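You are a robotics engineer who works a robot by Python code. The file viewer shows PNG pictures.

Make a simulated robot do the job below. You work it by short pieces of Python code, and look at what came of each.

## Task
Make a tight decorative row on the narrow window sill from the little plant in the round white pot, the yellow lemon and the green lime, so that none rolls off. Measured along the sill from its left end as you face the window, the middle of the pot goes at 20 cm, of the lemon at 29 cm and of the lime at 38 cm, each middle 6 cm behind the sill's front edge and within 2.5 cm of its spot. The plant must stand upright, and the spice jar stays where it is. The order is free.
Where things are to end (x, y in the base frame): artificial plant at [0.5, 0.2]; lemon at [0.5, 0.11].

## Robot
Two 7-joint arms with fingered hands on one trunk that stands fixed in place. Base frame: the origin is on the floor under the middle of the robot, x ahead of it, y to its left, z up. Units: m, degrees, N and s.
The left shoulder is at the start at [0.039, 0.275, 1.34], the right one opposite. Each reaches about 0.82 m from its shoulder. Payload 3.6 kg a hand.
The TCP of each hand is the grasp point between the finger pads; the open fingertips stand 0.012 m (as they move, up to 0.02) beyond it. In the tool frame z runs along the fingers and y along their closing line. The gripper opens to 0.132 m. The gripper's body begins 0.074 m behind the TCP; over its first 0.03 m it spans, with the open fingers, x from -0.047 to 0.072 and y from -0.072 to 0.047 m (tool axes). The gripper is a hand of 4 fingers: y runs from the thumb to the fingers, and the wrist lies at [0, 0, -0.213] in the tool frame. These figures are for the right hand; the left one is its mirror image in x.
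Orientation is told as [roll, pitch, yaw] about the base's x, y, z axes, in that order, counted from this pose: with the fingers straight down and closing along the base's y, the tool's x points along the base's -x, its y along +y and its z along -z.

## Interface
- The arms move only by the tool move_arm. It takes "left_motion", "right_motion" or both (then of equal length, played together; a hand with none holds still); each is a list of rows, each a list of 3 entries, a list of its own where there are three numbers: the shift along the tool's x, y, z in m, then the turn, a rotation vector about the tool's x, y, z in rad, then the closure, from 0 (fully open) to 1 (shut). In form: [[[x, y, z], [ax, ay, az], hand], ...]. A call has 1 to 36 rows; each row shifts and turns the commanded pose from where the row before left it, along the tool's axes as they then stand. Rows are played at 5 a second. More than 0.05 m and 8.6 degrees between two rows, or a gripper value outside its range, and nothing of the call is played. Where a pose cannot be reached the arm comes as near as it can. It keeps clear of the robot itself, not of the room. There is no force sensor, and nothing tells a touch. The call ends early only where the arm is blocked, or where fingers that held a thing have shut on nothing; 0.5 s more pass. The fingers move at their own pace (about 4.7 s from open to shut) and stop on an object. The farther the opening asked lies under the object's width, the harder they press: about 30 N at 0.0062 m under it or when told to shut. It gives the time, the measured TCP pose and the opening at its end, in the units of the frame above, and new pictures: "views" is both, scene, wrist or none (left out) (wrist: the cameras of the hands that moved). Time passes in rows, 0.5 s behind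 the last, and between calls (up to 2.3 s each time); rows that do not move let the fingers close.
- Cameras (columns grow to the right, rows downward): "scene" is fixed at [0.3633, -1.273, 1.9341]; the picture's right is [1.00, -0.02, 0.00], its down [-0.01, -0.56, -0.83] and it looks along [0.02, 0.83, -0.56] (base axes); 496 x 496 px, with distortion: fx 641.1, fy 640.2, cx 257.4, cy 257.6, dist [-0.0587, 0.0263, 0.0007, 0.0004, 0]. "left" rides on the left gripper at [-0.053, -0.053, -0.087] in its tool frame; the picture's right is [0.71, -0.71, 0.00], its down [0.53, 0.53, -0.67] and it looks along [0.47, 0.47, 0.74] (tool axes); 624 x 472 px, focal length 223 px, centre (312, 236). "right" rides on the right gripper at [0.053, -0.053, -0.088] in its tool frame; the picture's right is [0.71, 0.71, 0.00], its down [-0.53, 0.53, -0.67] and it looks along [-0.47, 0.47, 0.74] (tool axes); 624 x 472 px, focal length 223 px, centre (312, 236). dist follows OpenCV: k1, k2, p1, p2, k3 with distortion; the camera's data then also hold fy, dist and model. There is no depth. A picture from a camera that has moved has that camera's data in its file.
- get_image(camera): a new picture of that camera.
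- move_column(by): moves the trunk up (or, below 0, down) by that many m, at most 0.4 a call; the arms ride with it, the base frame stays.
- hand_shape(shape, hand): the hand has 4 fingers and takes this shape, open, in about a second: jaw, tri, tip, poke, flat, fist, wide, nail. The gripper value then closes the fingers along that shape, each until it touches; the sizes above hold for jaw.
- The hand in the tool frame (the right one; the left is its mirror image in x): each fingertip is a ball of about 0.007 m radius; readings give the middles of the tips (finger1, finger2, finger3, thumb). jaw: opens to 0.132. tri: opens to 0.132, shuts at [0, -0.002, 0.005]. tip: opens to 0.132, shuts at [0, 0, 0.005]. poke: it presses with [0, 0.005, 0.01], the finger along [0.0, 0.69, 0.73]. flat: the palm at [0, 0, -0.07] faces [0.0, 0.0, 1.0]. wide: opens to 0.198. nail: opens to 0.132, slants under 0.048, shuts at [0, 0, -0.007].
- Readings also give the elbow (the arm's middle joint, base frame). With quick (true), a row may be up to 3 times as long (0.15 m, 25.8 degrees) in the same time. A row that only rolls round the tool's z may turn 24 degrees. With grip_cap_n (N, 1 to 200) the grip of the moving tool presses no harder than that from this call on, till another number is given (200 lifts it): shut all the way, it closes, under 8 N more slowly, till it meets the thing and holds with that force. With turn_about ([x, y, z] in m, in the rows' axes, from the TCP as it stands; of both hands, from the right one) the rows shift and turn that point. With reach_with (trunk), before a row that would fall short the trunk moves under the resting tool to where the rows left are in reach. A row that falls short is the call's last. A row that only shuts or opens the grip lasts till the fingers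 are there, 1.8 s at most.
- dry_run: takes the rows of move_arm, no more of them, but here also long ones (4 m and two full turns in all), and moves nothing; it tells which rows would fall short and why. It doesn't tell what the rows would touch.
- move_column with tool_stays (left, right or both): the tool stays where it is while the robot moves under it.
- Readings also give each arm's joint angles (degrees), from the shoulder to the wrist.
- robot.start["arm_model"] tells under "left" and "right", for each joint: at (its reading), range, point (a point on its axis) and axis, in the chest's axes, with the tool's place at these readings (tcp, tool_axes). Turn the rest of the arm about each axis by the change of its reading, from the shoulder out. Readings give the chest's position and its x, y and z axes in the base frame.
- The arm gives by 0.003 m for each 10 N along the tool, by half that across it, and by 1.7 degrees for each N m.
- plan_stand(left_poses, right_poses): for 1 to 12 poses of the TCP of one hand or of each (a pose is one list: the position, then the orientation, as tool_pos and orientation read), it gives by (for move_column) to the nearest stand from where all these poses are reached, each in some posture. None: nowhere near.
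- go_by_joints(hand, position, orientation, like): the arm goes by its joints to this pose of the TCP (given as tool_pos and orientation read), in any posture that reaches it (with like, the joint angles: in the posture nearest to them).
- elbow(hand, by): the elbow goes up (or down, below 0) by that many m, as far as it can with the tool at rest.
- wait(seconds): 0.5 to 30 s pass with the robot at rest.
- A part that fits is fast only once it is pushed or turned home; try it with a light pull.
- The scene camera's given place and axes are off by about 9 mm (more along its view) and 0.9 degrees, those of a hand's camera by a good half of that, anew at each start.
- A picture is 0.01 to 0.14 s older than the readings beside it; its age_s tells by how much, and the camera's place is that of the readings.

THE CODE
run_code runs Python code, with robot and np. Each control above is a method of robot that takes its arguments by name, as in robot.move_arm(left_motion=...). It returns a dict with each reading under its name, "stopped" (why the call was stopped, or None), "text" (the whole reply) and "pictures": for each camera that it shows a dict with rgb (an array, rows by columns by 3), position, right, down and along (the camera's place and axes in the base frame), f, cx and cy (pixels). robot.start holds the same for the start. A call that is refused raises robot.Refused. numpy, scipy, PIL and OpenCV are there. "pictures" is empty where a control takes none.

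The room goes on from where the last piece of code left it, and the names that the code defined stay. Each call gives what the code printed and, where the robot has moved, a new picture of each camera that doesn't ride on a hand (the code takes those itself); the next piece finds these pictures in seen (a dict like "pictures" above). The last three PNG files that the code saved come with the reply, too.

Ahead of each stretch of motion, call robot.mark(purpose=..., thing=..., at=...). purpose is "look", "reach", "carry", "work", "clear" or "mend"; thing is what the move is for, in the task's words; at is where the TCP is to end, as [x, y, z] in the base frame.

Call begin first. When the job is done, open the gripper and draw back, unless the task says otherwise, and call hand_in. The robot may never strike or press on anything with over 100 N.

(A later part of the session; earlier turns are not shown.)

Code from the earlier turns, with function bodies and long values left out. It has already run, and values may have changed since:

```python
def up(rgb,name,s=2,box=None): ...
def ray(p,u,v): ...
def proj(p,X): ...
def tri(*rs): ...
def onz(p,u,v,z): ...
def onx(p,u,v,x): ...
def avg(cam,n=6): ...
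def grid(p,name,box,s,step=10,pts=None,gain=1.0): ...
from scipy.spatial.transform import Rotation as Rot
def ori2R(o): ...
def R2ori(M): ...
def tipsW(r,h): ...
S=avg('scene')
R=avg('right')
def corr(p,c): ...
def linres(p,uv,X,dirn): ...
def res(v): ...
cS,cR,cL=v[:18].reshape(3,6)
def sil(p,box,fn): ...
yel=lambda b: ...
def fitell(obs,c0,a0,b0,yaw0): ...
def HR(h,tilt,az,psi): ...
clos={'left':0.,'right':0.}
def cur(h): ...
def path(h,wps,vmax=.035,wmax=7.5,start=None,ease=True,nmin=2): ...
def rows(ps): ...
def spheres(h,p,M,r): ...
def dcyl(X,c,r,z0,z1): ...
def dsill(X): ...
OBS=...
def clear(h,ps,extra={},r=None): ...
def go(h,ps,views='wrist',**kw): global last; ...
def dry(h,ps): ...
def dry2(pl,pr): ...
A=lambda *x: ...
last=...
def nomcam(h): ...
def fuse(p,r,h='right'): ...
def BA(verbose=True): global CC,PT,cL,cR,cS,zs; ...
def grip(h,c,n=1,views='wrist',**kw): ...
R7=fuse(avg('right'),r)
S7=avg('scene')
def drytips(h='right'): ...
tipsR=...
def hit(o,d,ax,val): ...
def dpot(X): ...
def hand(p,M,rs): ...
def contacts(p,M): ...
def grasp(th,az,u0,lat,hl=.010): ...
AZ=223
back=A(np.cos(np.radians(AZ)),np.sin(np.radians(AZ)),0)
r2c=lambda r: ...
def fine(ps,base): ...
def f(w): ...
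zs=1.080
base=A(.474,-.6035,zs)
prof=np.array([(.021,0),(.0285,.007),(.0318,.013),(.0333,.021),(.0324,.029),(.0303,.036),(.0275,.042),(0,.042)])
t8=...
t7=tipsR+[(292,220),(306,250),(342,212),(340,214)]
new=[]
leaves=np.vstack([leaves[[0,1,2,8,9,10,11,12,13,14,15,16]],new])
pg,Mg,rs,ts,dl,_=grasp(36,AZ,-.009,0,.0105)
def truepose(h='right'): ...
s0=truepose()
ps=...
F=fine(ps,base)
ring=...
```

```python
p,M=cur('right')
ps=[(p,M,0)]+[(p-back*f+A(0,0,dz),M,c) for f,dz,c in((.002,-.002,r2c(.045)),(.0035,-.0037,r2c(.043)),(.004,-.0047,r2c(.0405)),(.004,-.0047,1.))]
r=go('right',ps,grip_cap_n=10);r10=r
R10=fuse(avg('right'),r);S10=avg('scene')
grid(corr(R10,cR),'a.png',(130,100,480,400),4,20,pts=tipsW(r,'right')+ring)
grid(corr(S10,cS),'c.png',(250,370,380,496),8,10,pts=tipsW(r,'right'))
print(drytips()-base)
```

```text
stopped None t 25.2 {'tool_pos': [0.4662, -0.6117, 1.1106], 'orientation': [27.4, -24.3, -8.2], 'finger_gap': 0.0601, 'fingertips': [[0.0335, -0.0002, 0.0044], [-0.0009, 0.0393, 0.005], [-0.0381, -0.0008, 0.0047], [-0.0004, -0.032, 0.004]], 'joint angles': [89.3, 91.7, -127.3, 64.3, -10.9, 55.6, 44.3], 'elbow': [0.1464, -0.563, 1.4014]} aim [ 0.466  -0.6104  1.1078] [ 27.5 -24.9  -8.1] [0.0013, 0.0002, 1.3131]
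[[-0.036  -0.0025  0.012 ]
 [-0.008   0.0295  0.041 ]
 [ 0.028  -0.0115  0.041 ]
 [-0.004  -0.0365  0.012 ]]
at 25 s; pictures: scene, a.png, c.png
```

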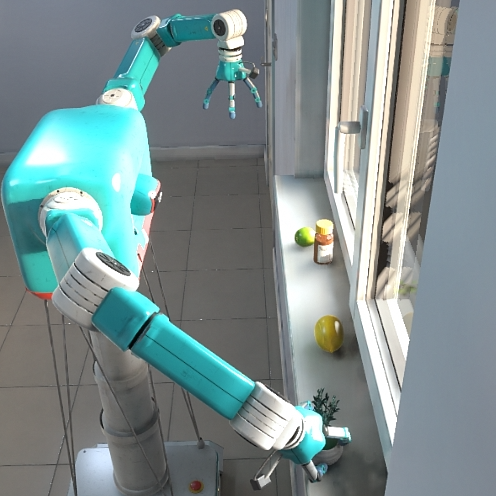

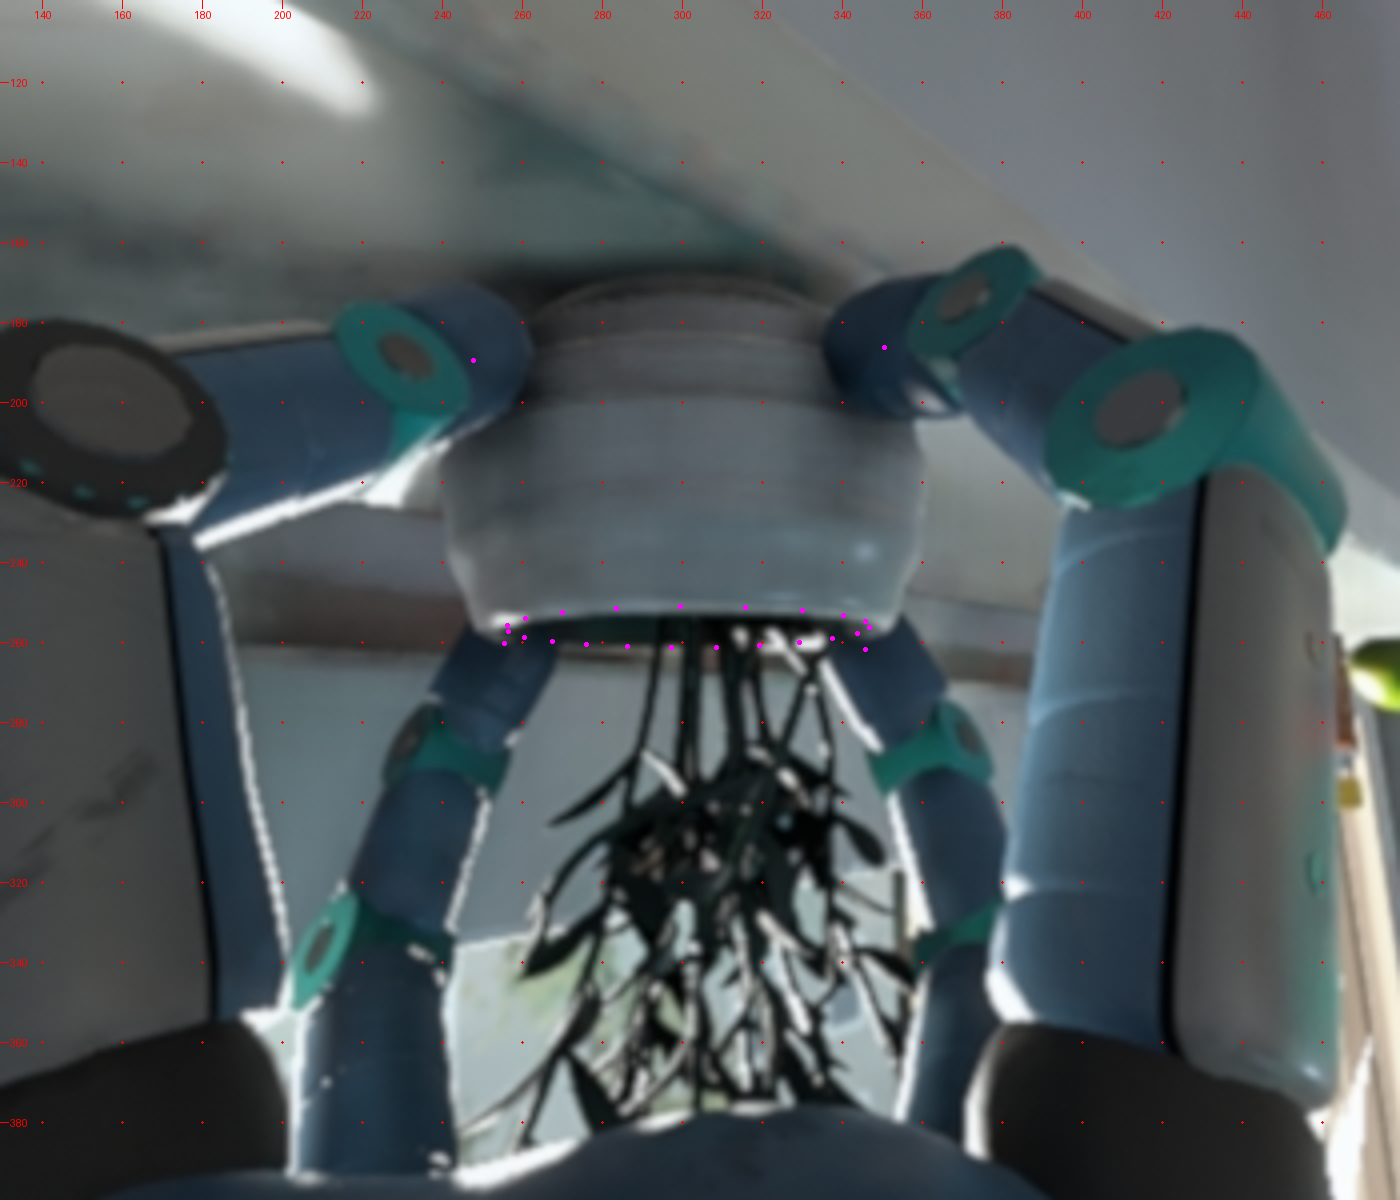

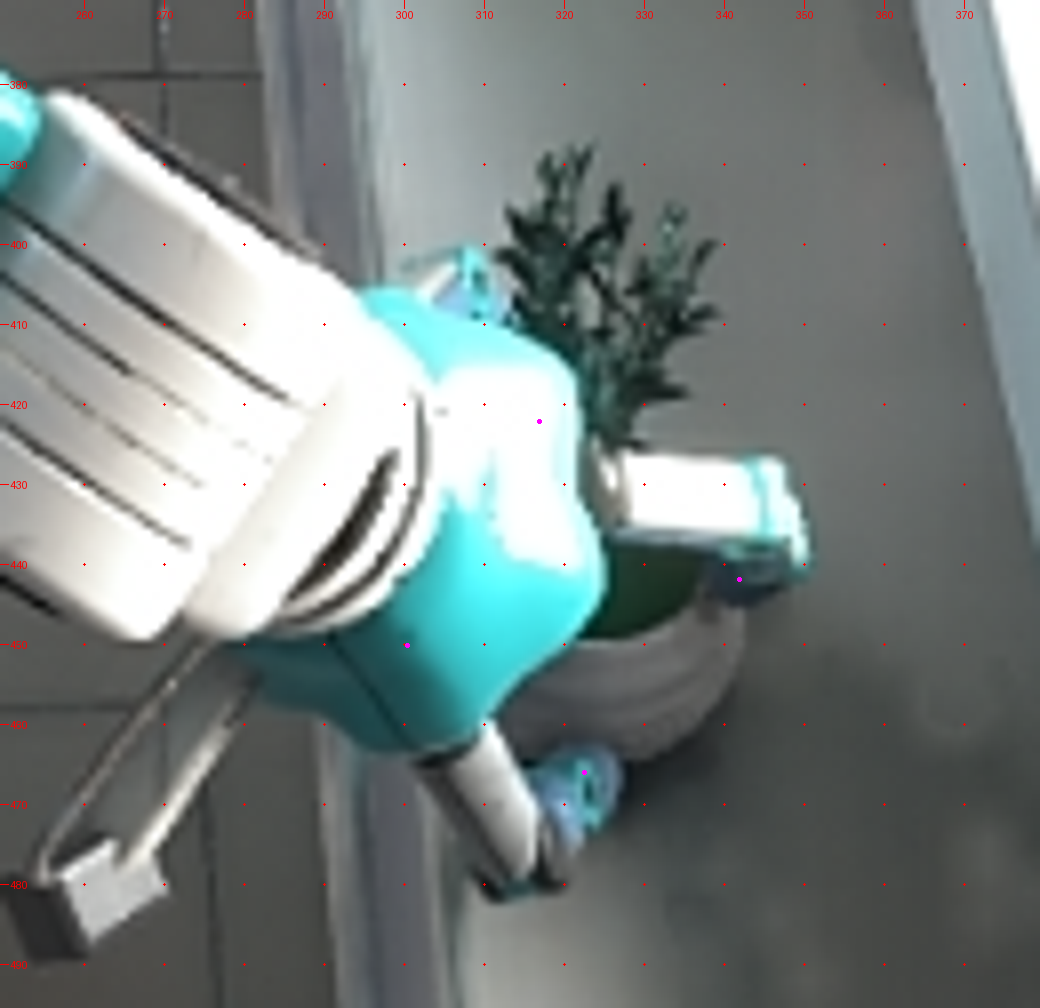

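```python
G=truepose();print(G[0]-base)
robot.mark(purpose='carry',thing='little plant in the round white pot',at=[.496,.19,1.109])
p,M=cur('right')
ps=path('right',[(p+A(0,0,.035),M,1.)],vmax=.016);print(len(ps))
r=go('right',ps);r11=r
R11=fuse(avg('right'),r)
grid(corr(R11,cR),'a.png',(130,100,480,400),4,20,pts=tipsW(r,'right'))
```

```text
[-0.0081 -0.0083  0.0294]
6
stopped None t 26.7 {'tool_pos': [0.466, -0.6126, 1.1449], 'orientation': [27.3, -24.4, -8.1], 'finger_gap': 0.0602, 'fingertips': [[0.0335, -0.0002, 0.0044], [-0.0001, 0.0375, 0.0056], [-0.0381, -0.0008, 0.0047], [-0.0005, -0.0343, 0.0042]], 'joint angles': [90.0, 94.9, -120.0, 65.1, -19.7, 59.2, 51.2], 'elbow': [0.1305, -0.5689, 1.4082]} aim [ 0.4662 -0.6117  1.1456] [ 27.4 -24.3  -8.2] [0.0017, -0.0002, 1.3135]
at 27 s; pictures: scene, a.png
```

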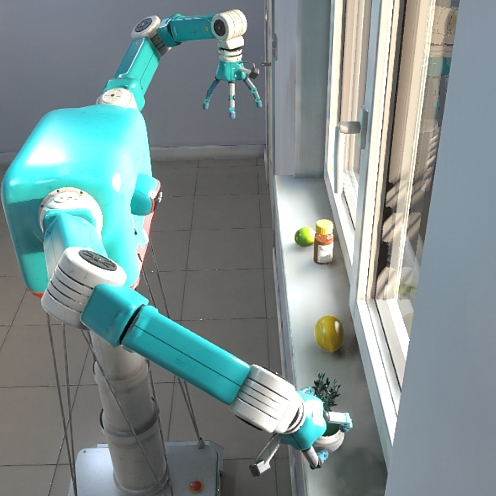

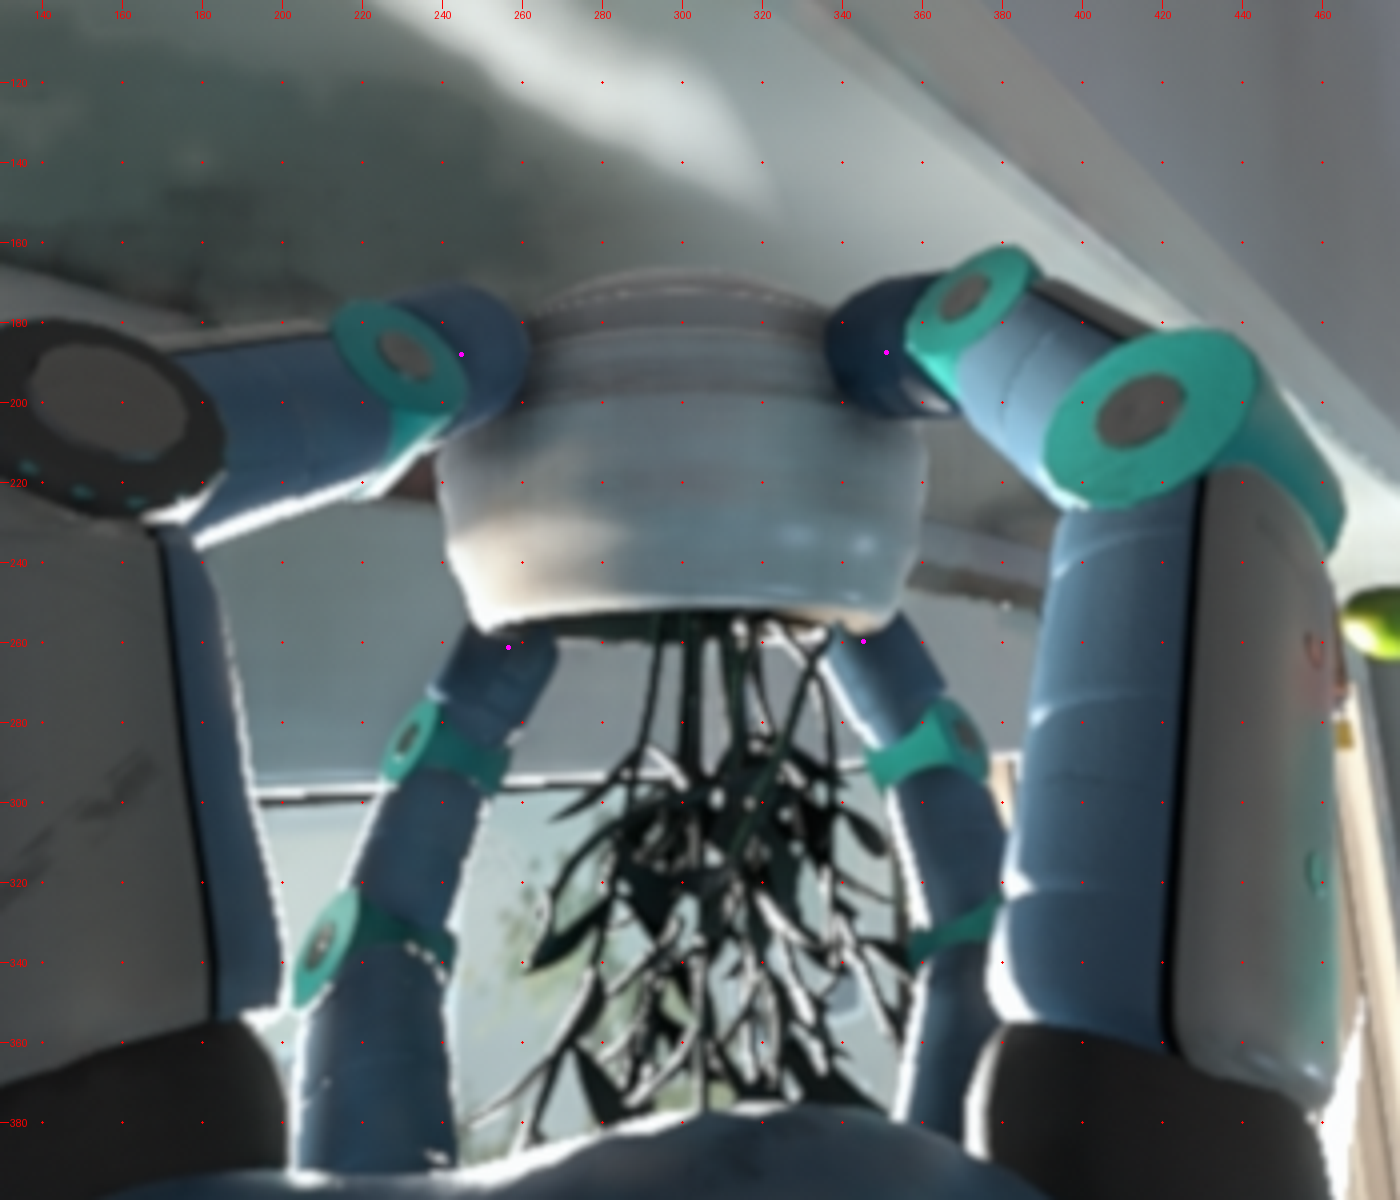

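```python
Rz=lambda a:Rot.from_euler('z',a,degrees=True).as_matrix()
off=G[0]-base;Mh=G[1]
def potpose(x,y,z,a): return (A(x,y,z)+Rz(a)@off,Rz(a)@Mh,1.)
ps=path('right',[potpose(.468,-.53,1.16,0),potpose(.46,-.3,1.172,4),potpose(.462,-.06,1.205,9),potpose(.48,.12,1.185,12),potpose(.502,.199,1.125,12),potpose(.502,.199,1.092,12)],vmax=.034,start=truepose())
EX={'lime':lambda X:np.linalg.norm(X-A(.502,.021,1.104),axis=1)-.028,'lemon':lambda X:np.linalg.norm(X-A(.515,-.337,1.109),axis=1)-.04}
print(len(ps),clear('right',ps,EX,r=.036))
body=np.vstack([leaves]+[[q*np.cos(a),q*np.sin(a),z] for q,z in prof for a in np.arange(0,6.28,.4)])
bt=(body-off)@Mh
print({k:round(min(o(p+bt@M.T).min() for p,M,c in ps),3) for k,o in {**OBS,**EX}.items()})
t=robot.dry_run(right_motion=rows(ps))['text'];print(t)
```

```text
30 {'jar': 0.047, 'window': 0.025, 'sill': 0.015, 'handle': 0.059, 'lime': 0.062, 'lemon': 0.046}
{'jar': np.float64(0.037), 'window': np.float64(0.037), 'sill': np.float64(0.012), 'handle': np.float64(0.04), 'lime': np.float64(0.068), 'lemon': np.float64(0.03)}
every row is in reach
right fingertips at the last pose, as now bent (base frame): [[0.468, 0.189, 1.103], [0.489, 0.225, 1.131], [0.533, 0.194, 1.131], [0.506, 0.161, 1.102]]
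at 27 s; pictures: scene
```

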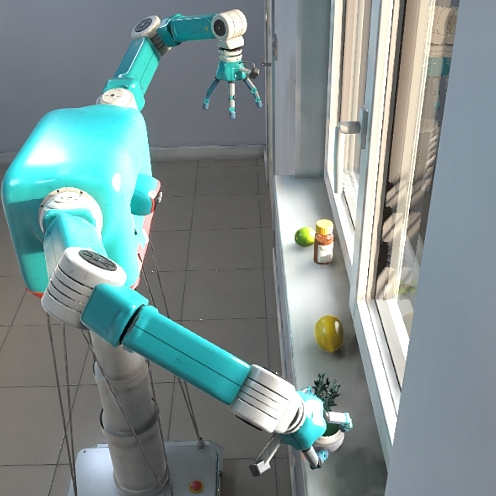

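```python
r=go('right',ps);r12=r
R12=fuse(avg('right'),r);S12=avg('scene')
grid(corr(R12,cR),'a.png',(0,0,624,472),2,40,pts=[A(.4435,y,zs) for y in np.arange(0,.4,.02)]+[A(.444,.397,1.078)])
grid(corr(R12,cR),'b.png',(130,100,480,400),4,20)
print(truepose()[0])
```

```text
stopped None t 33.0 {'tool_pos': [0.4949, 0.1908, 1.1209], 'orientation': [27.3, -24.4, 3.7], 'finger_gap': 0.059, 'fingertips': [[0.0335, -0.0002, 0.0044], [-0.0001, 0.0375, 0.0056], [-0.0381, -0.0008, 0.0047], [-0.0005, -0.0343, 0.0042]], 'joint angles': [110.9, 5.5, -105.8, 68.1, -79.2, 30.6, 168.3], 'elbow': [0.3207, -0.1582, 1.4077]} aim [0.4958 0.1892 1.1214] [ 27.4 -24.3   3.8] [0.0016, 0.0001, 1.313]
[0.4959 0.1898 1.1201]
at 33 s; pictures: scene, a.png, b.png
```

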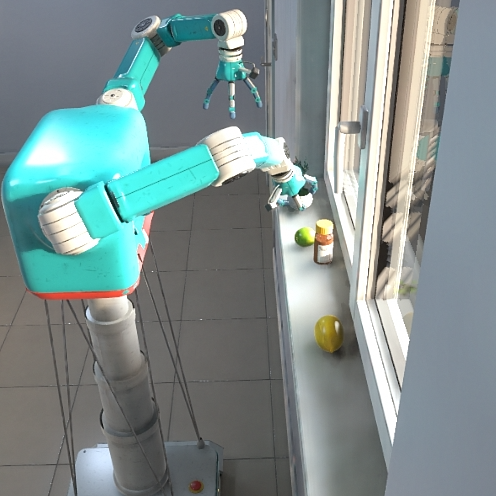

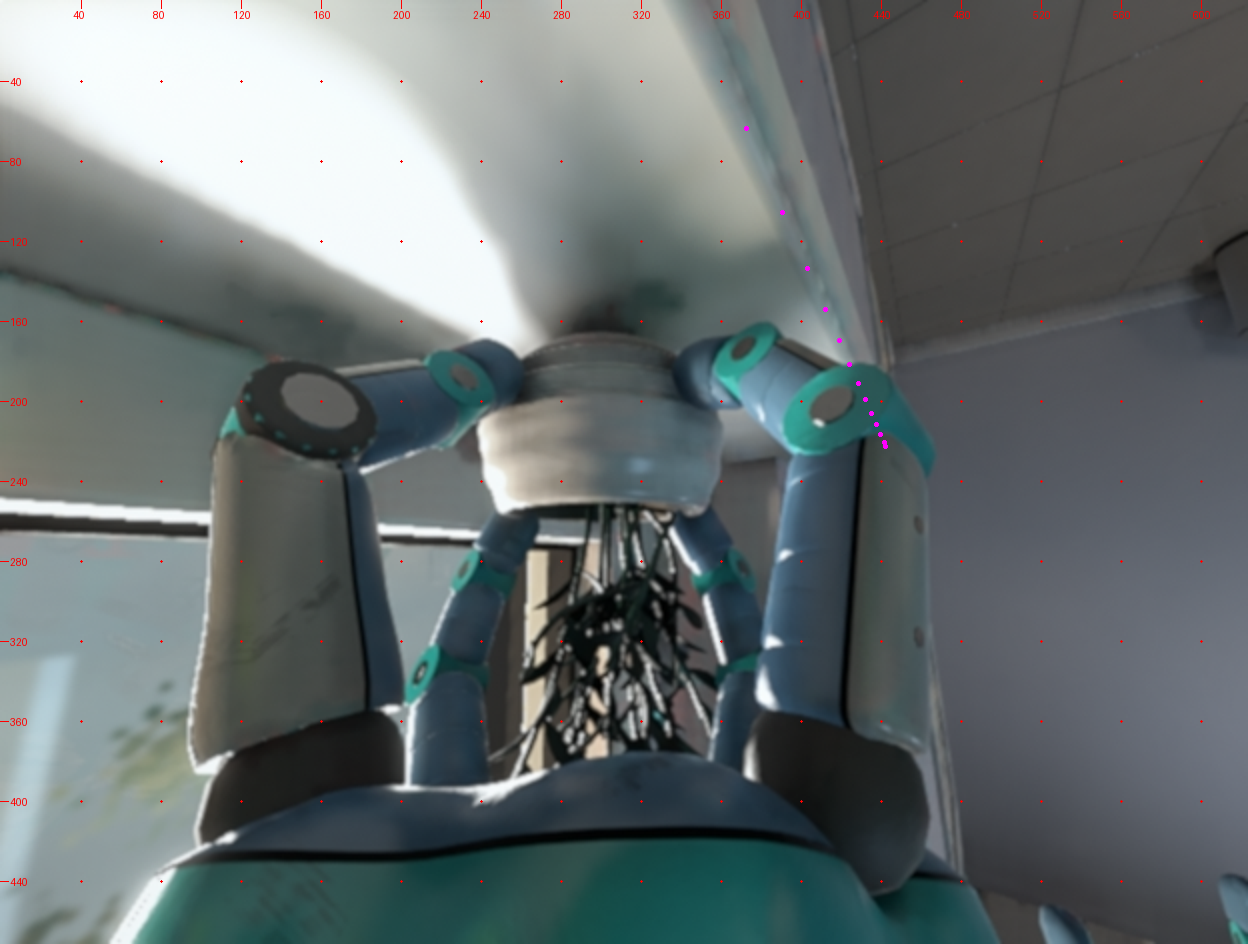

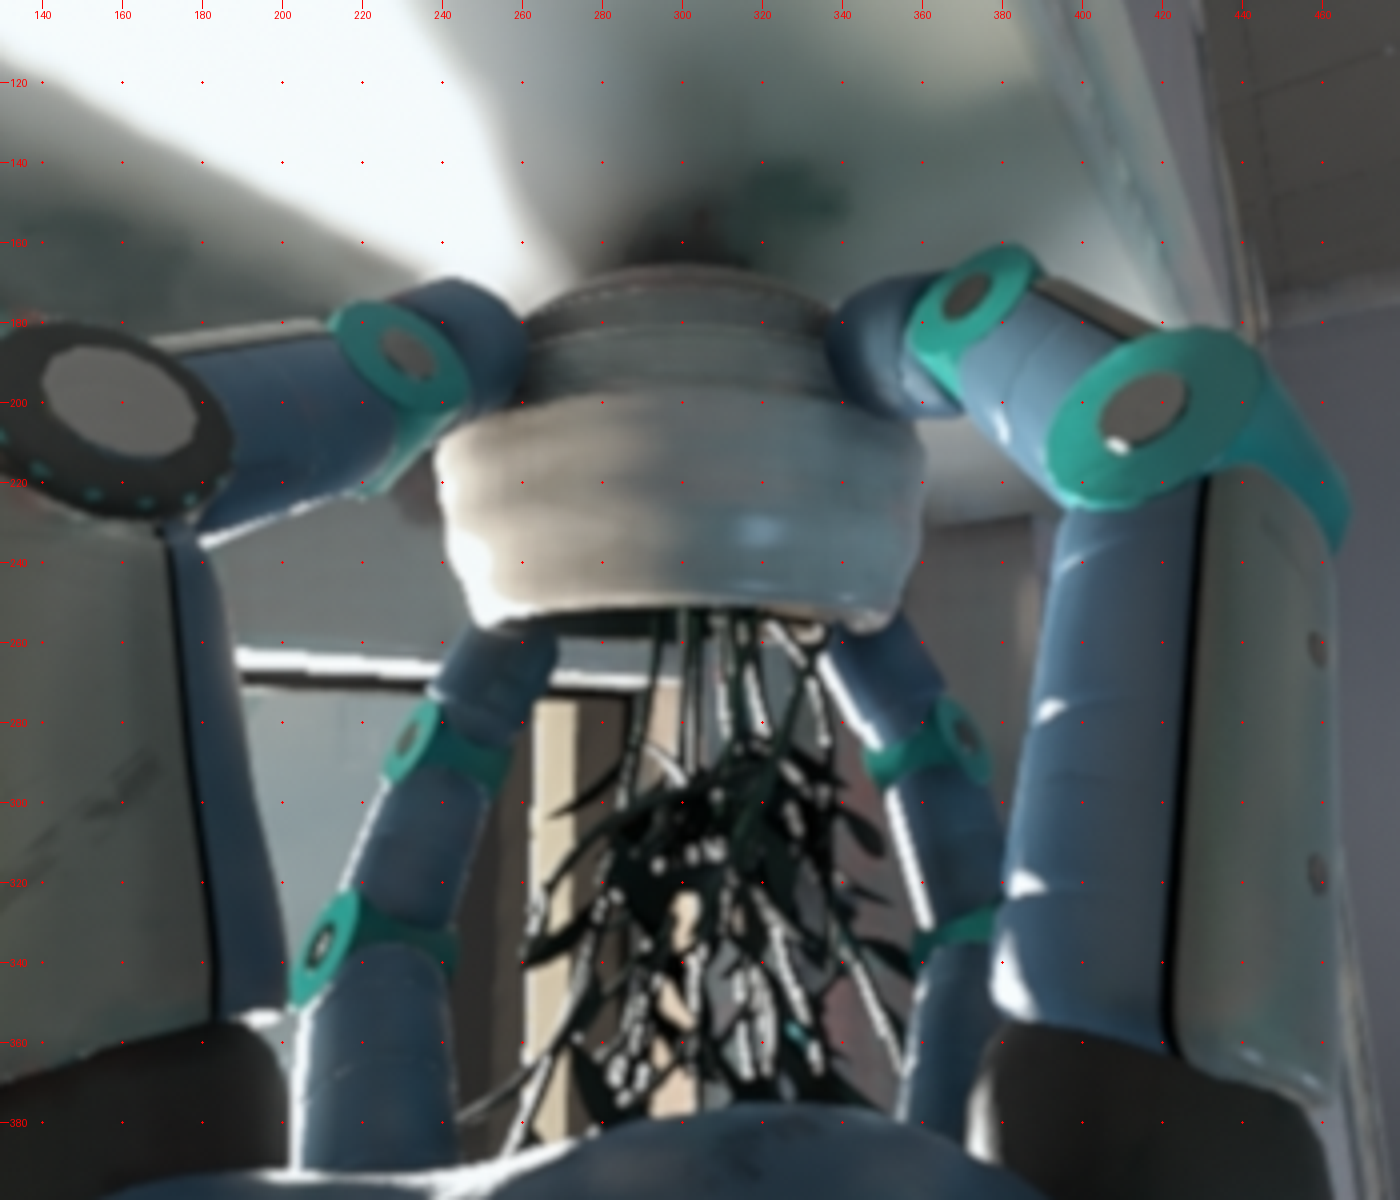

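```python
p,M=cur('right')
ps=[(p,M,1)]+[(p+A(0,0,dz),M,1) for dz in(-.005,-.0085,-.0105)]
r=go('right',ps);R13=r['pictures']['right']
grid(corr(R13,cR),'a.png',(130,100,480,400),3,20)
tp=truepose();print(tp[0])
base2=A(*(tp[0]-Rz(12)@off)[:2],zs);back2=Rz(12)@back;print(base2)
robot.mark(purpose='clear',thing='little plant in the round white pot',at=(tp[0]+back2*.08+A(0,0,.06)).round(4).tolist())
p,M=cur('right')
ps=[(p,M,1)]+[(p+back2*b+A(0,0,dz),M,r2c(rr)) for b,dz,rr in((0,0,.037),(0,0,.0395),(0,.0005,.0415),(.001,.002,.044),(.003,.004,.0465))]
r=go('right',ps);R14=fuse(r['pictures']['right'],r)
ring=[base2+A(.0244*np.cos(a),.0244*np.sin(a),.042) for a in np.arange(0,6.28,.3)]
grid(corr(R14,cR),'b.png',(130,100,480,400),3,20,pts=ring)
print(drytips()-base2)
```

```text
stopped None t 34.1 {'tool_pos': [0.4966, 0.1905, 1.1095], 'orientation': [27.4, -24.5, 3.6], 'finger_gap': 0.059, 'fingertips': [[0.0335, -0.0002, 0.0044], [-0.0001, 0.0375, 0.0056], [-0.0381, -0.0008, 0.0047], [-0.0005, -0.0343, 0.0042]], 'joint angles': [110.2, 4.9, -106.7, 67.8, -80.0, 29.6, 169.0], 'elbow': [0.3216, -0.1556, 1.4048]} aim [0.4949 0.1908 1.1104] [ 27.3 -24.4   3.7] [0.0016, -0.0001, 1.3131]
[0.4966 0.1897 1.1095]
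[0.5028 0.1995 1.08  ]
stopped None t 36.0 {'tool_pos': [0.4947, 0.187, 1.1137], 'orientation': [27.3, -24.6, 3.7], 'finger_gap': 0.0777, 'fingertips': [[0.0455, 0.0005, 0.0053], [0.0008, 0.046, 0.0058], [-0.0457, 0.0, 0.0049], [0.0002, -0.0452, 0.0052]], 'joint angles': [110.7, 5.5, -106.9, 69.0, -80.2, 29.4, 169.7], 'elbow': [0.323, -0.1565, 1.4055]} aim [0.4949 0.188  1.1135] [ 27.4 -24.5   3.6] [0.0017, 0.0, 1.313]
[[-0.0478 -0.0135  0.01  ]
 [-0.0178  0.0295  0.048 ]
 [ 0.0352 -0.0075  0.048 ]
 [ 0.0052 -0.0505  0.01  ]]
at 36 s; pictures: scene, a.png, b.png
```

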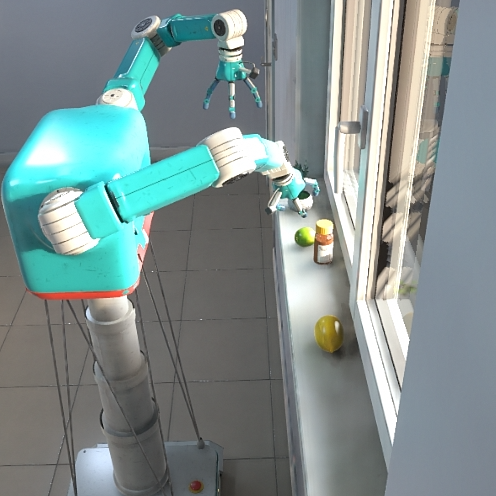

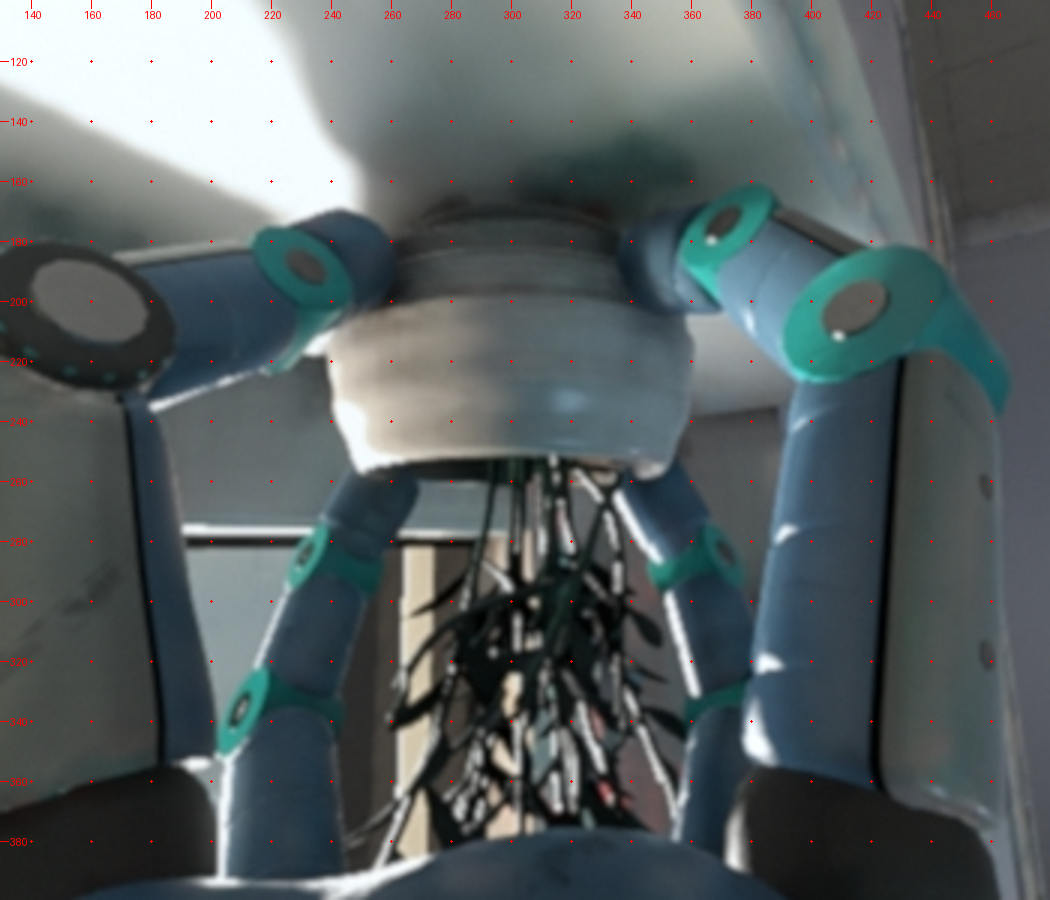

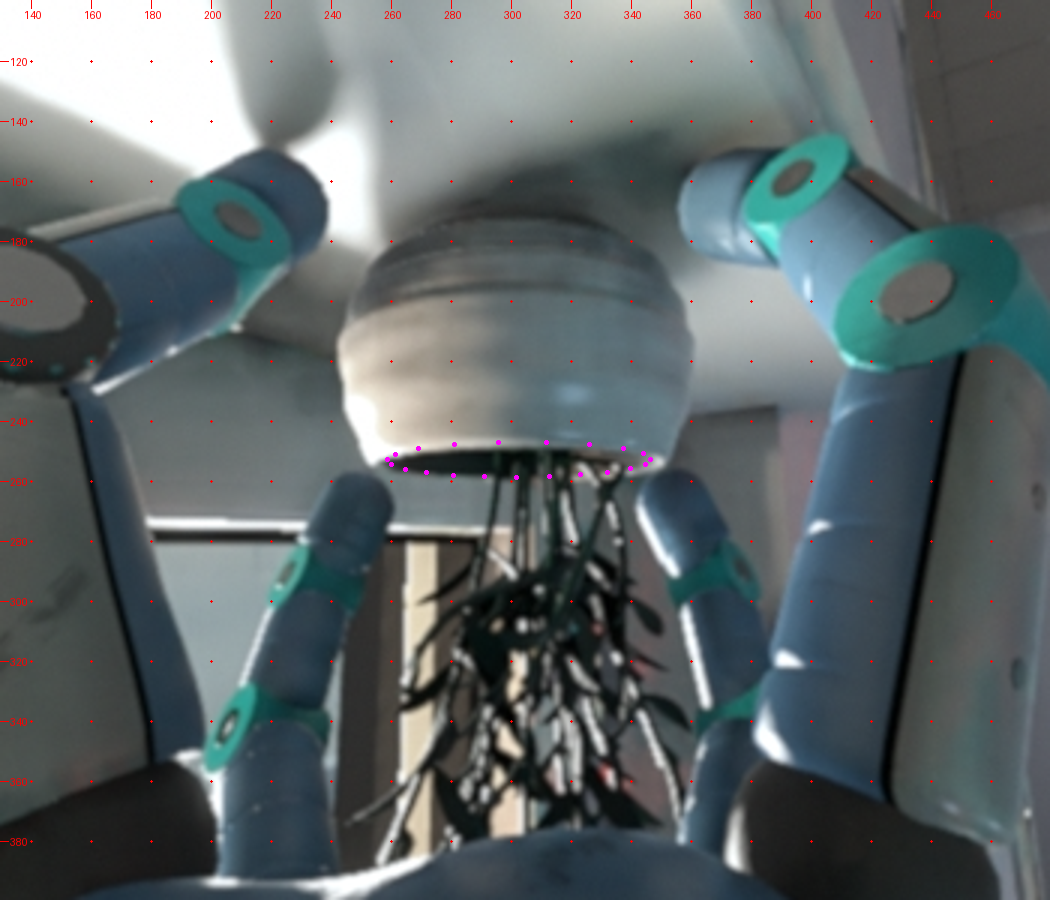

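```python
def flat(o,d): d=A(d[0],d[1],0);return A(o[0],o[1],0),d/np.linalg.norm(d)
print('mullion edge',tri(flat(*ray(CC['R'],205,202)),flat(*ray(CC['R7'],513,195)))[0], tri(ray(CC['R'],220,178),ray(CC['R7'],512,185.5)))
el=fitell([(CC['S'],sil(S,(308,308,348,358),yel)),(CC['R'],sil(R,(200,118,262,180),yel)),(CC['R7'],sil(R7,(490,125,590,192),lambda b:b[...,1]-b[...,2]>22))],[.513,-.337,1.108],.037,.027,1.6);print(el)
lemon=A(.514,-.3365,1.107)
Mm=HR('right',15,163,182)
pre=lemon-Mm[:,2]*.075
s0=truepose();p,M,_=s0
ps=path('right',[(p+back2*.016+A(0,0,.009),M,r2c(.052)),(p+back2*.055+A(0,0,.04),M,r2c(.056)),(A(.435,.09,1.215),HR('right',32,228,233),r2c(.056)),(A(.43,-.1,1.25),HR('right',20,195,220),r2c(.056)),(A(.455,-.29,1.225),HR('right',16,168,193),r2c(.054)),(pre,Mm,r2c(.053))],vmax=.036,start=s0)
leaves0=leaves.copy();leaves=leaves0@Rz(12).T
print(len(ps),clear('right',ps,EX));print(fine(ps[:8],base2))
dry('right',ps)
Md=Rz(90)@Mm
dry('right',ps+[(lemon,Mm,.3),(A(.48,-.3,1.18),Rz(15)@Mm,.3),(A(.46,-.05,1.22),Rz(70)@Mm,.3),(A(.485,.08,1.2),Md,.3),(A(.502,.109,1.14),Md,.3),(A(.502,.109,1.11),Md,.3)])
```

```text
mullion edge [ 0.5627 -0.3258  0.    ] (array([ 0.5648, -0.3245,  1.1219]), [np.float64(0.0013768435070529524), np.float64(0.0013768435070528546)])
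(array([ 0.5145, -0.3367,  1.1089,  0.0412,  0.0284,  1.4888]), np.float64(85.30186460962685), np.float64(1.4720168515660417))
21 {'jar': 0.075, 'window': 0.026, 'sill': 0.003, 'handle': 0.01, 'lime': 0.042, 'lemon': 0.039}
[[0.0027 0.0039 0.0038]
 [0.0054 0.0104 0.0088]
 [0.0133 0.0255 0.0206]
 [0.0185 0.0502 0.0406]
 [0.0363 0.0802 0.0665]
 [0.0657 0.1092 0.0918]
 [0.0846 0.1321 0.1091]]
right hand would fall short: row 2, 3, 4, 5, 6, 7, 8 (row 2: the arm would meet the robot's body; short by 0.015 m and 0.0 degrees; another posture of the arm reaches the last pose; with reach_with the robot looks for a place from which the rows are in reach)
right fingertips at the last pose, as now bent (base frame): [[0.465, -0.3, 1.164], [0.528, -0.297, 1.18], [0.53, -0.362, 1.185], [0.467, -0.365, 1.17]]
right hand would fall short: row 2, 3, 4, 5, 6, 7, 8, 9, 10, 11, 12, 13, 14, 15, 16, 17, 18, 19, 20, 21, 22, 23 (row 2: the arm would meet the robot's body; short by 0.015 m and 0.0 degrees; another posture of the arm reaches the last pose; with reach_with the robot looks for a place from which the rows are in reach)
right fingertips at the last pose, as now bent (base frame): [[0.471, 0.078, 1.094], [0.468, 0.141, 1.11], [0.533, 0.143, 1.116], [0.536, 0.08, 1.1]]
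at 36 s; pictures: scene
```

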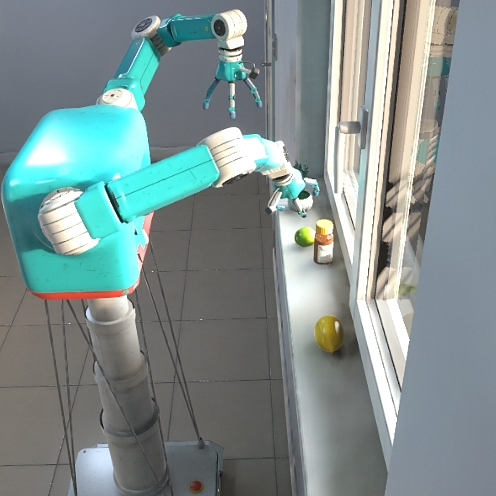

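```python
def dry1(ps):
    t=robot.dry_run(right_motion=rows(ps))['text'].split('\n')[0];print('   ',t);return 'every row' in t
def bk(a): return A(np.cos(np.radians(a)),np.sin(np.radians(a)),0)
def out(pre,Mm,psi3,psi4):
    return path('right',[(p+bk(237)*.016+A(0,0,.009),Rz(3)@M,r2c(.052)),(p+bk(242)*.055+A(0,0,.04),Rz(10)@M,r2c(.056)),(A(.455,.085,1.22),HR('right',31,243,247),r2c(.056)),(A(.445,-.1,1.255),HR('right',20,205,psi3),r2c(.056)),(A(.455,-.29,1.225),HR('right',16,175,psi4),r2c(.054)),(pre,Mm,r2c(.053))],vmax=.034,start=s0)
for psi,az,p3,p4 in((182,163,238,205),(190,165,240,212),(268,205,255,264)):
    Mm=HR('right',15,az,psi);pre=lemon-Mm[:,2]*.07
    ps=out(pre,Mm,p3,p4)
    print(psi,len(ps),clear('right',ps,EX),fine(ps[:8],base2).min(0))
    dry1(ps)
    a=272-psi if psi<200 else 10
    Md=Rz(a)@Mm
    dry1(ps+[(lemon,Mm,.3),(A(.485,-.32,1.17),Rz(a*.15)@Mm,.3),(A(.465,-.05,1.22),Rz(a*.8)@Mm,.3),(A(.485,.08,1.2),Md,.3),(A(.502,.109,1.14),Md,.3),(A(.502,.109,1.11),Md,.3)])
```

```text
182 23 {'jar': 0.053, 'window': 0.026, 'sill': 0.003, 'handle': 0.009, 'lime': 0.036, 'lemon': 0.035} [0.0026 0.0039 0.0038]
    every row is in reach
    right hand would fall short: row 23 (row 23: joint 3, 7 at its end (1 is at the shoulder); short by 0.071 m and 1.0 degrees; another posture of the arm reaches the last pose; with reach_with the robot looks for a place from which the rows are in reach)
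190 23 {'jar': 0.053, 'window': 0.025, 'sill': 0.003, 'handle': 0.01, 'lime': 0.036, 'lemon': 0.035} [0.0025 0.0038 0.0037]
    every row is in reach
    every row is in reach
268 22 {'jar': 0.051, 'window': 0.026, 'sill': 0.003, 'handle': 0.037, 'lime': 0.037, 'lemon': 0.035} [0.0026 0.0039 0.0038]
    every row is in reach
    every row is in reach
at 36 s; pictures: scene
```

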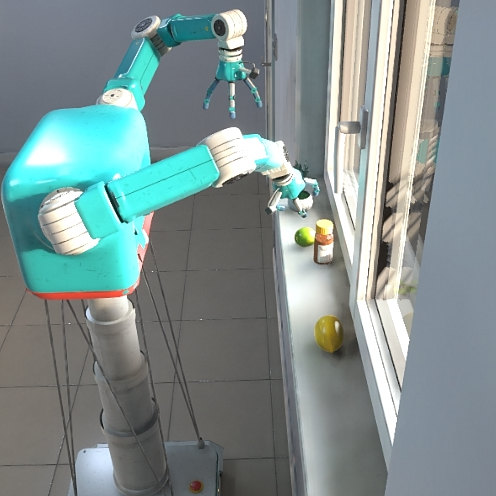

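```python
def fy(o,d): d=A(d[0],0,d[2]);return A(o[0],0,o[2]),d/np.linalg.norm(d)
print('junction',tri(fy(*ray(CC['R7'],360,166.5)),fy(*ray(CC['R8'],220,201.5))))
print('sash bottom',tri(fy(*ray(CC['R7'],360,184.5)),fy(*ray(CC['R8'],220,231)),fy(*ray(CC['R'],190,154)),fy(*ray(CC['S'],362.5,363))))
print('sash top',tri(fy(*ray(CC['R7'],360,227)),fy(*ray(CC['R'],190,183)),fy(*ray(CC['S'],371,363))))
def dwin(X):
    a=.563-X[:,0];b=np.maximum(np.maximum(-.326-X[:,1],X[:,1]+.262),0);c=np.maximum(1.121-X[:,2],0)
    return np.where(a>0,np.sqrt(a*a+b*b+c*c),np.where(b+c>0,np.hypot(b,c),a))
for psi,az,tl in((190,168,15),(195,170,15),(200,170,15),(268,205,15),(280,205,15)):
    Mm=HR('right',tl,az,psi);X,rr=hand(lemon-Mm[:,2]*.003,Mm,[.051]*4)
    print(psi,'mullion',(dwin(X)-rr).min(),'xmax',(X[:,0]+rr).max(),'low',(X[:,2]-rr).min()-zs)
```

```text
junction (array([0.5984, 0.    , 1.0756]), [np.float64(8.326672684688674e-17), np.float64(1.249000902703301e-16)])
sash bottom (array([0.5648, 0.    , 1.1183]), [np.float64(0.0009575861874862729), np.float64(0.0007978679905535357), np.float64(0.00014419479863511664), np.float64(8.987868326740256e-05)])
sash top (array([0.5648, 0.    , 1.1791]), [np.float64(0.00043520955620295065), np.float64(0.000953240549429496), np.float64(0.0006729656143276141)])
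190 mullion 0.01268489772301818 xmax 0.5635777869756801 low 0.005917694801099271
195 mullion 0.016795646497477154 xmax 0.5662264426481517 low 0.0056644206605354075
200 mullion 0.02095728373679899 xmax 0.5685192689360746 low 0.005318148347421836
268 mullion 0.0041389327698421255 xmax 0.5588610672301578 low 0.005514419838733797
280 mullion 0.013167264342138225 xmax 0.5647806522640157 low 0.006636811077279203
at 36 s; pictures: none, as the robot has not moved
```

```python
OBS['window']=lambda X:np.where(X[:,1]<-.25,.563,.572)-X[:,0]
for az,tl,a in((200,17,5),(205,17,5),(205,16,8)):
    Mm=HR('right',tl,az,270);gl=lemon-Mm[:,2]*.003+A(-.0015,0,0);pre=gl-Mm[:,2]*.07
    X,rr=hand(gl,Mm,[.048]*4);print(az,tl,'xmax',(X[:,0]+rr).max(),'low',(X[:,2]-rr).min()-zs)
    ps=path('right',[(p+bk(237)*.016+A(0,0,.009),Rz(3)@M,r2c(.052)),(p+bk(242)*.055+A(0,0,.04),Rz(10)@M,r2c(.055)),(A(.455,.085,1.22),HR('right',31,243,248),r2c(.055)),(A(.452,-.1,1.255),HR('right',23,222,258),r2c(.055)),(A(.47,-.29,1.225),HR('right',18,207,267),r2c(.052)),(pre,Mm,r2c(.05))],vmax=.034,start=s0)
    print(len(ps),clear('right',ps,EX),fine(ps[:8],base2).min(0));ok=dry1(ps)
    Md=Rz(a)@Mm
    ok2=dry1(ps+[(lemon,Mm,.3),(A(.485,-.32,1.17),Rz(a*.15)@Mm,.3),(A(.465,-.05,1.22),Rz(a*.8)@Mm,.3),(A(.485,.08,1.2),Md,.3),(A(.502,.109,1.14),Md,.3),(A(.502,.112,1.108),Md,.3),(A(.485,.1,1.17),Md,.3)])
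    if ok and ok2: break
print(az,tl,a)
```

```text
200 17 xmax 0.5542914266720631 low 0.005368410358502773
22 {'jar': 0.047, 'window': 0.026, 'sill': 0.003, 'handle': 0.039, 'lime': 0.037, 'lemon': 0.035} [0.0026 0.0039 0.0038]
    every row is in reach
    every row is in reach
200 17 5
at 36 s; pictures: scene
```

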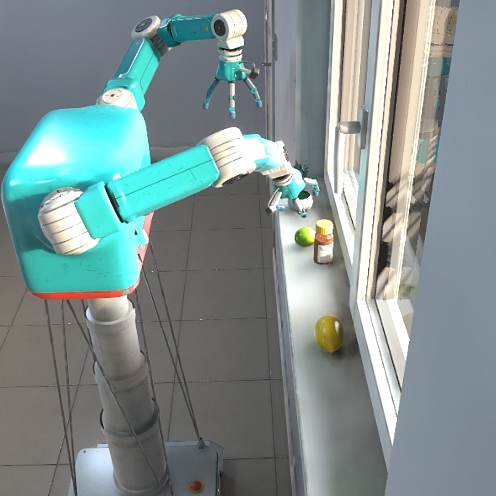

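```python
robot.mark(purpose='reach',thing='yellow lemon',at=gl.round(4).tolist())
r=go('right',ps);r15=r
R15=fuse(avg('right'),r);S15=avg('scene')
grid(corr(R15,cR),'a.png',(0,0,624,472),2,40,pts=tipsW(r,'right')+[lemon,PT['lemtip']]+[A(.5648,y,1.1183) for y in np.arange(-.42,-.25,.02)])
grid(corr(S15,cS),'b.png',(265,140,365,270),8,10,pts=[A(.5,.2,1.102),A(.5,.02,1.103)])
e2=fitell([(CC['S'],sil(S,(308,308,348,358),yel)),(CC['R'],sil(R,(200,118,262,180),yel)),(CC['R7'],sil(R7,(490,125,590,192),lambda b:b[...,1]-b[...,2]>22)),(corr(R15,cR),sil(R15,(240,90,365,230),lambda b:b[...,1]-b[...,2]>25))],[.513,-.337,1.108],.037,.027,1.6);print(e2)
```

```text
stopped None t 40.7 {'tool_pos': [0.4937, -0.3441, 1.1759], 'orientation': [-7.1, -15.3, 46.0], 'finger_gap': 0.0867, 'fingertips': [[0.0496, -0.0003, 0.0054], [-0.0005, 0.0501, 0.0049], [-0.0499, 0.0007, 0.0047], [0.0, -0.0492, 0.0046]], 'joint angles': [106.9, 80.5, -108.8, 106.0, -76.5, 57.4, 86.1], 'elbow': [0.2003, -0.5163, 1.4567]} aim [ 0.4924 -0.3438  1.1768] [ -7.3622 -15.3657  45.9945] [0.0016, -0.0001, 1.3134]
(array([ 0.5135, -0.3372,  1.1092,  0.0421,  0.0278,  1.4745]), np.float64(84.48509110761626), np.float64(1.3534174115831377))
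at 41 s; pictures: scene, a.png, b.png
```

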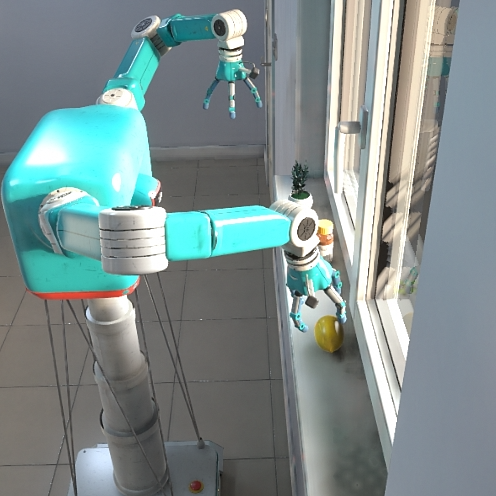

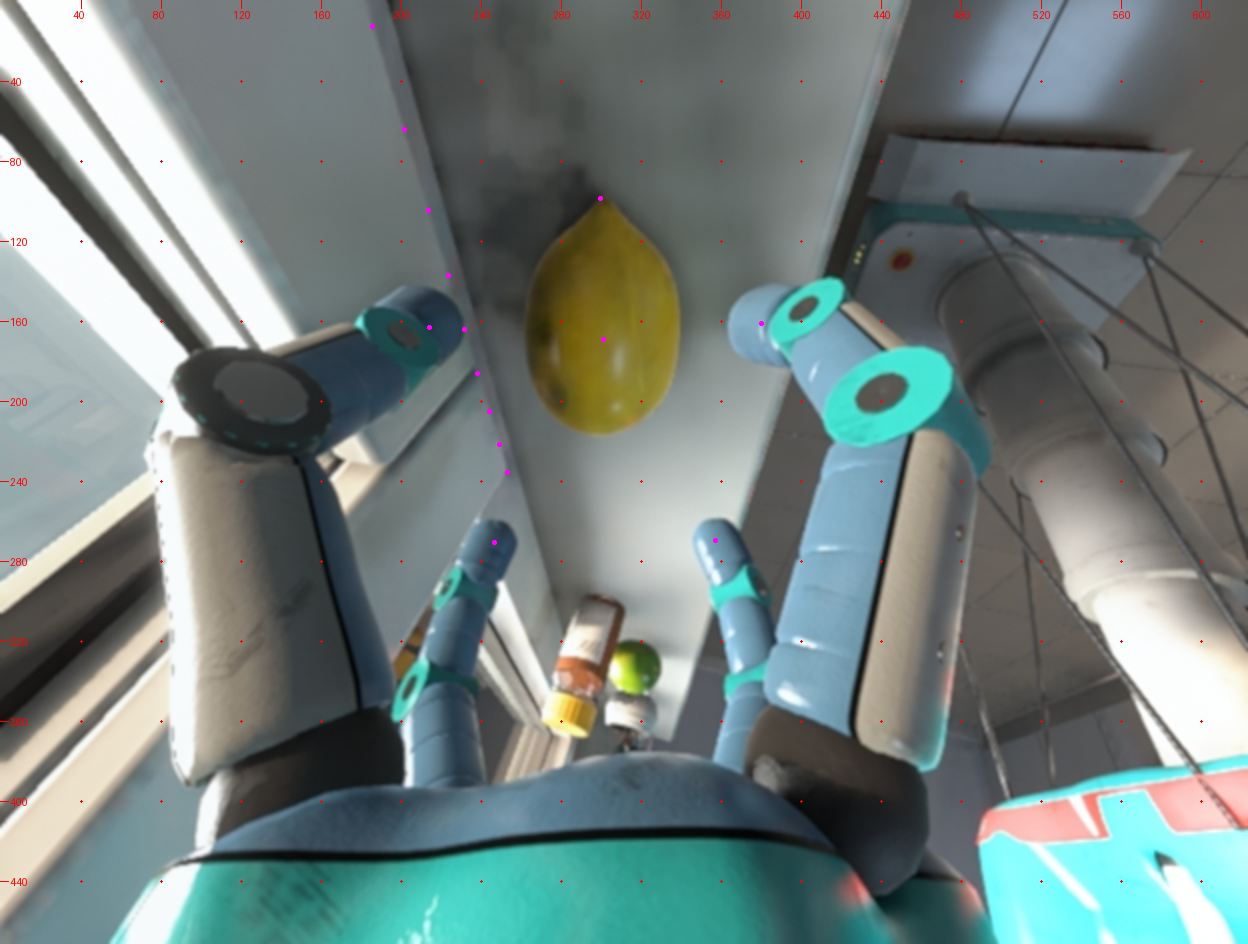

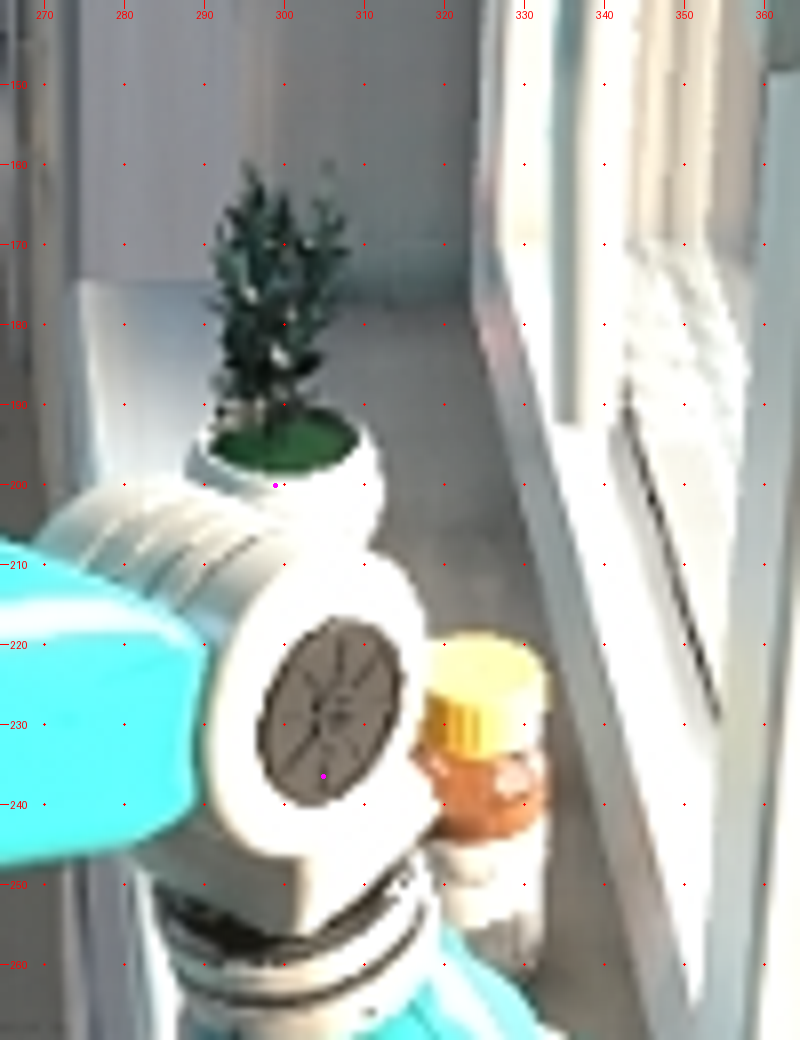

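```python
lemon=A(.514,-.3368,1.1075)
gl=lemon-Mm[:,2]*.0025+A(-.001,0,0)
ps=path('right',[(gl,Mm,r2c(.0485))],vmax=.02,start=truepose())
r=go('right',ps);R16=fuse(r['pictures']['right'],r)
grid(corr(R16,cR),'a.png',(130,100,480,380),3,20,pts=tipsW(r,'right')+[lemon,PT['lemtip']])
if r['stopped'] is None:
    r=grip('right',1.0,grip_cap_n=10);R17=fuse(r['pictures']['right'],r);r17=r
    grid(corr(R17,cR),'b.png',(130,100,480,380),3,20,pts=tipsW(r,'right')+[lemon,PT['lemtip']])
    GL=truepose();print(GL[0])
```

```text
stopped None t 42.4 {'tool_pos': [0.5127, -0.339, 1.1105], 'orientation': [-7.4, -15.5, 46.1], 'finger_gap': 0.0836, 'fingertips': [[0.0478, -0.0004, 0.0052], [0.0001, 0.0479, 0.005], [-0.0477, -0.0005, 0.0051], [-0.0003, -0.0477, 0.0049]], 'joint angles': [99.0, 74.5, -110.0, 102.5, -82.0, 49.2, 88.8], 'elbow': [0.231, -0.5048, 1.4276]} aim [ 0.5123 -0.337   1.1099] [ -7.3622 -15.3657  45.9945] [0.0016, -0.0001, 1.3134]
stopped None t 44.1 {'tool_pos': [0.5127, -0.3391, 1.1102], 'orientation': [-7.4, -15.5, 46.1], 'finger_gap': 0.06, 'fingertips': [[0.0362, -0.0001, 0.0046], [-0.0001, 0.0352, 0.0051], [-0.0365, -0.0004, 0.0044], [-0.0004, -0.0348, 0.0053]], 'joint angles': [99.0, 74.5, -110.0, 102.5, -82.0, 49.2, 88.8], 'elbow': [0.231, -0.5048, 1.4276]} aim [ 0.5127 -0.339   1.1105] [ -7.4 -15.5  46.1] [0.0017, -0.0001, 1.3134]
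[ 0.5126 -0.337   1.1101]
at 44 s; pictures: scene, a.png, b.png
```

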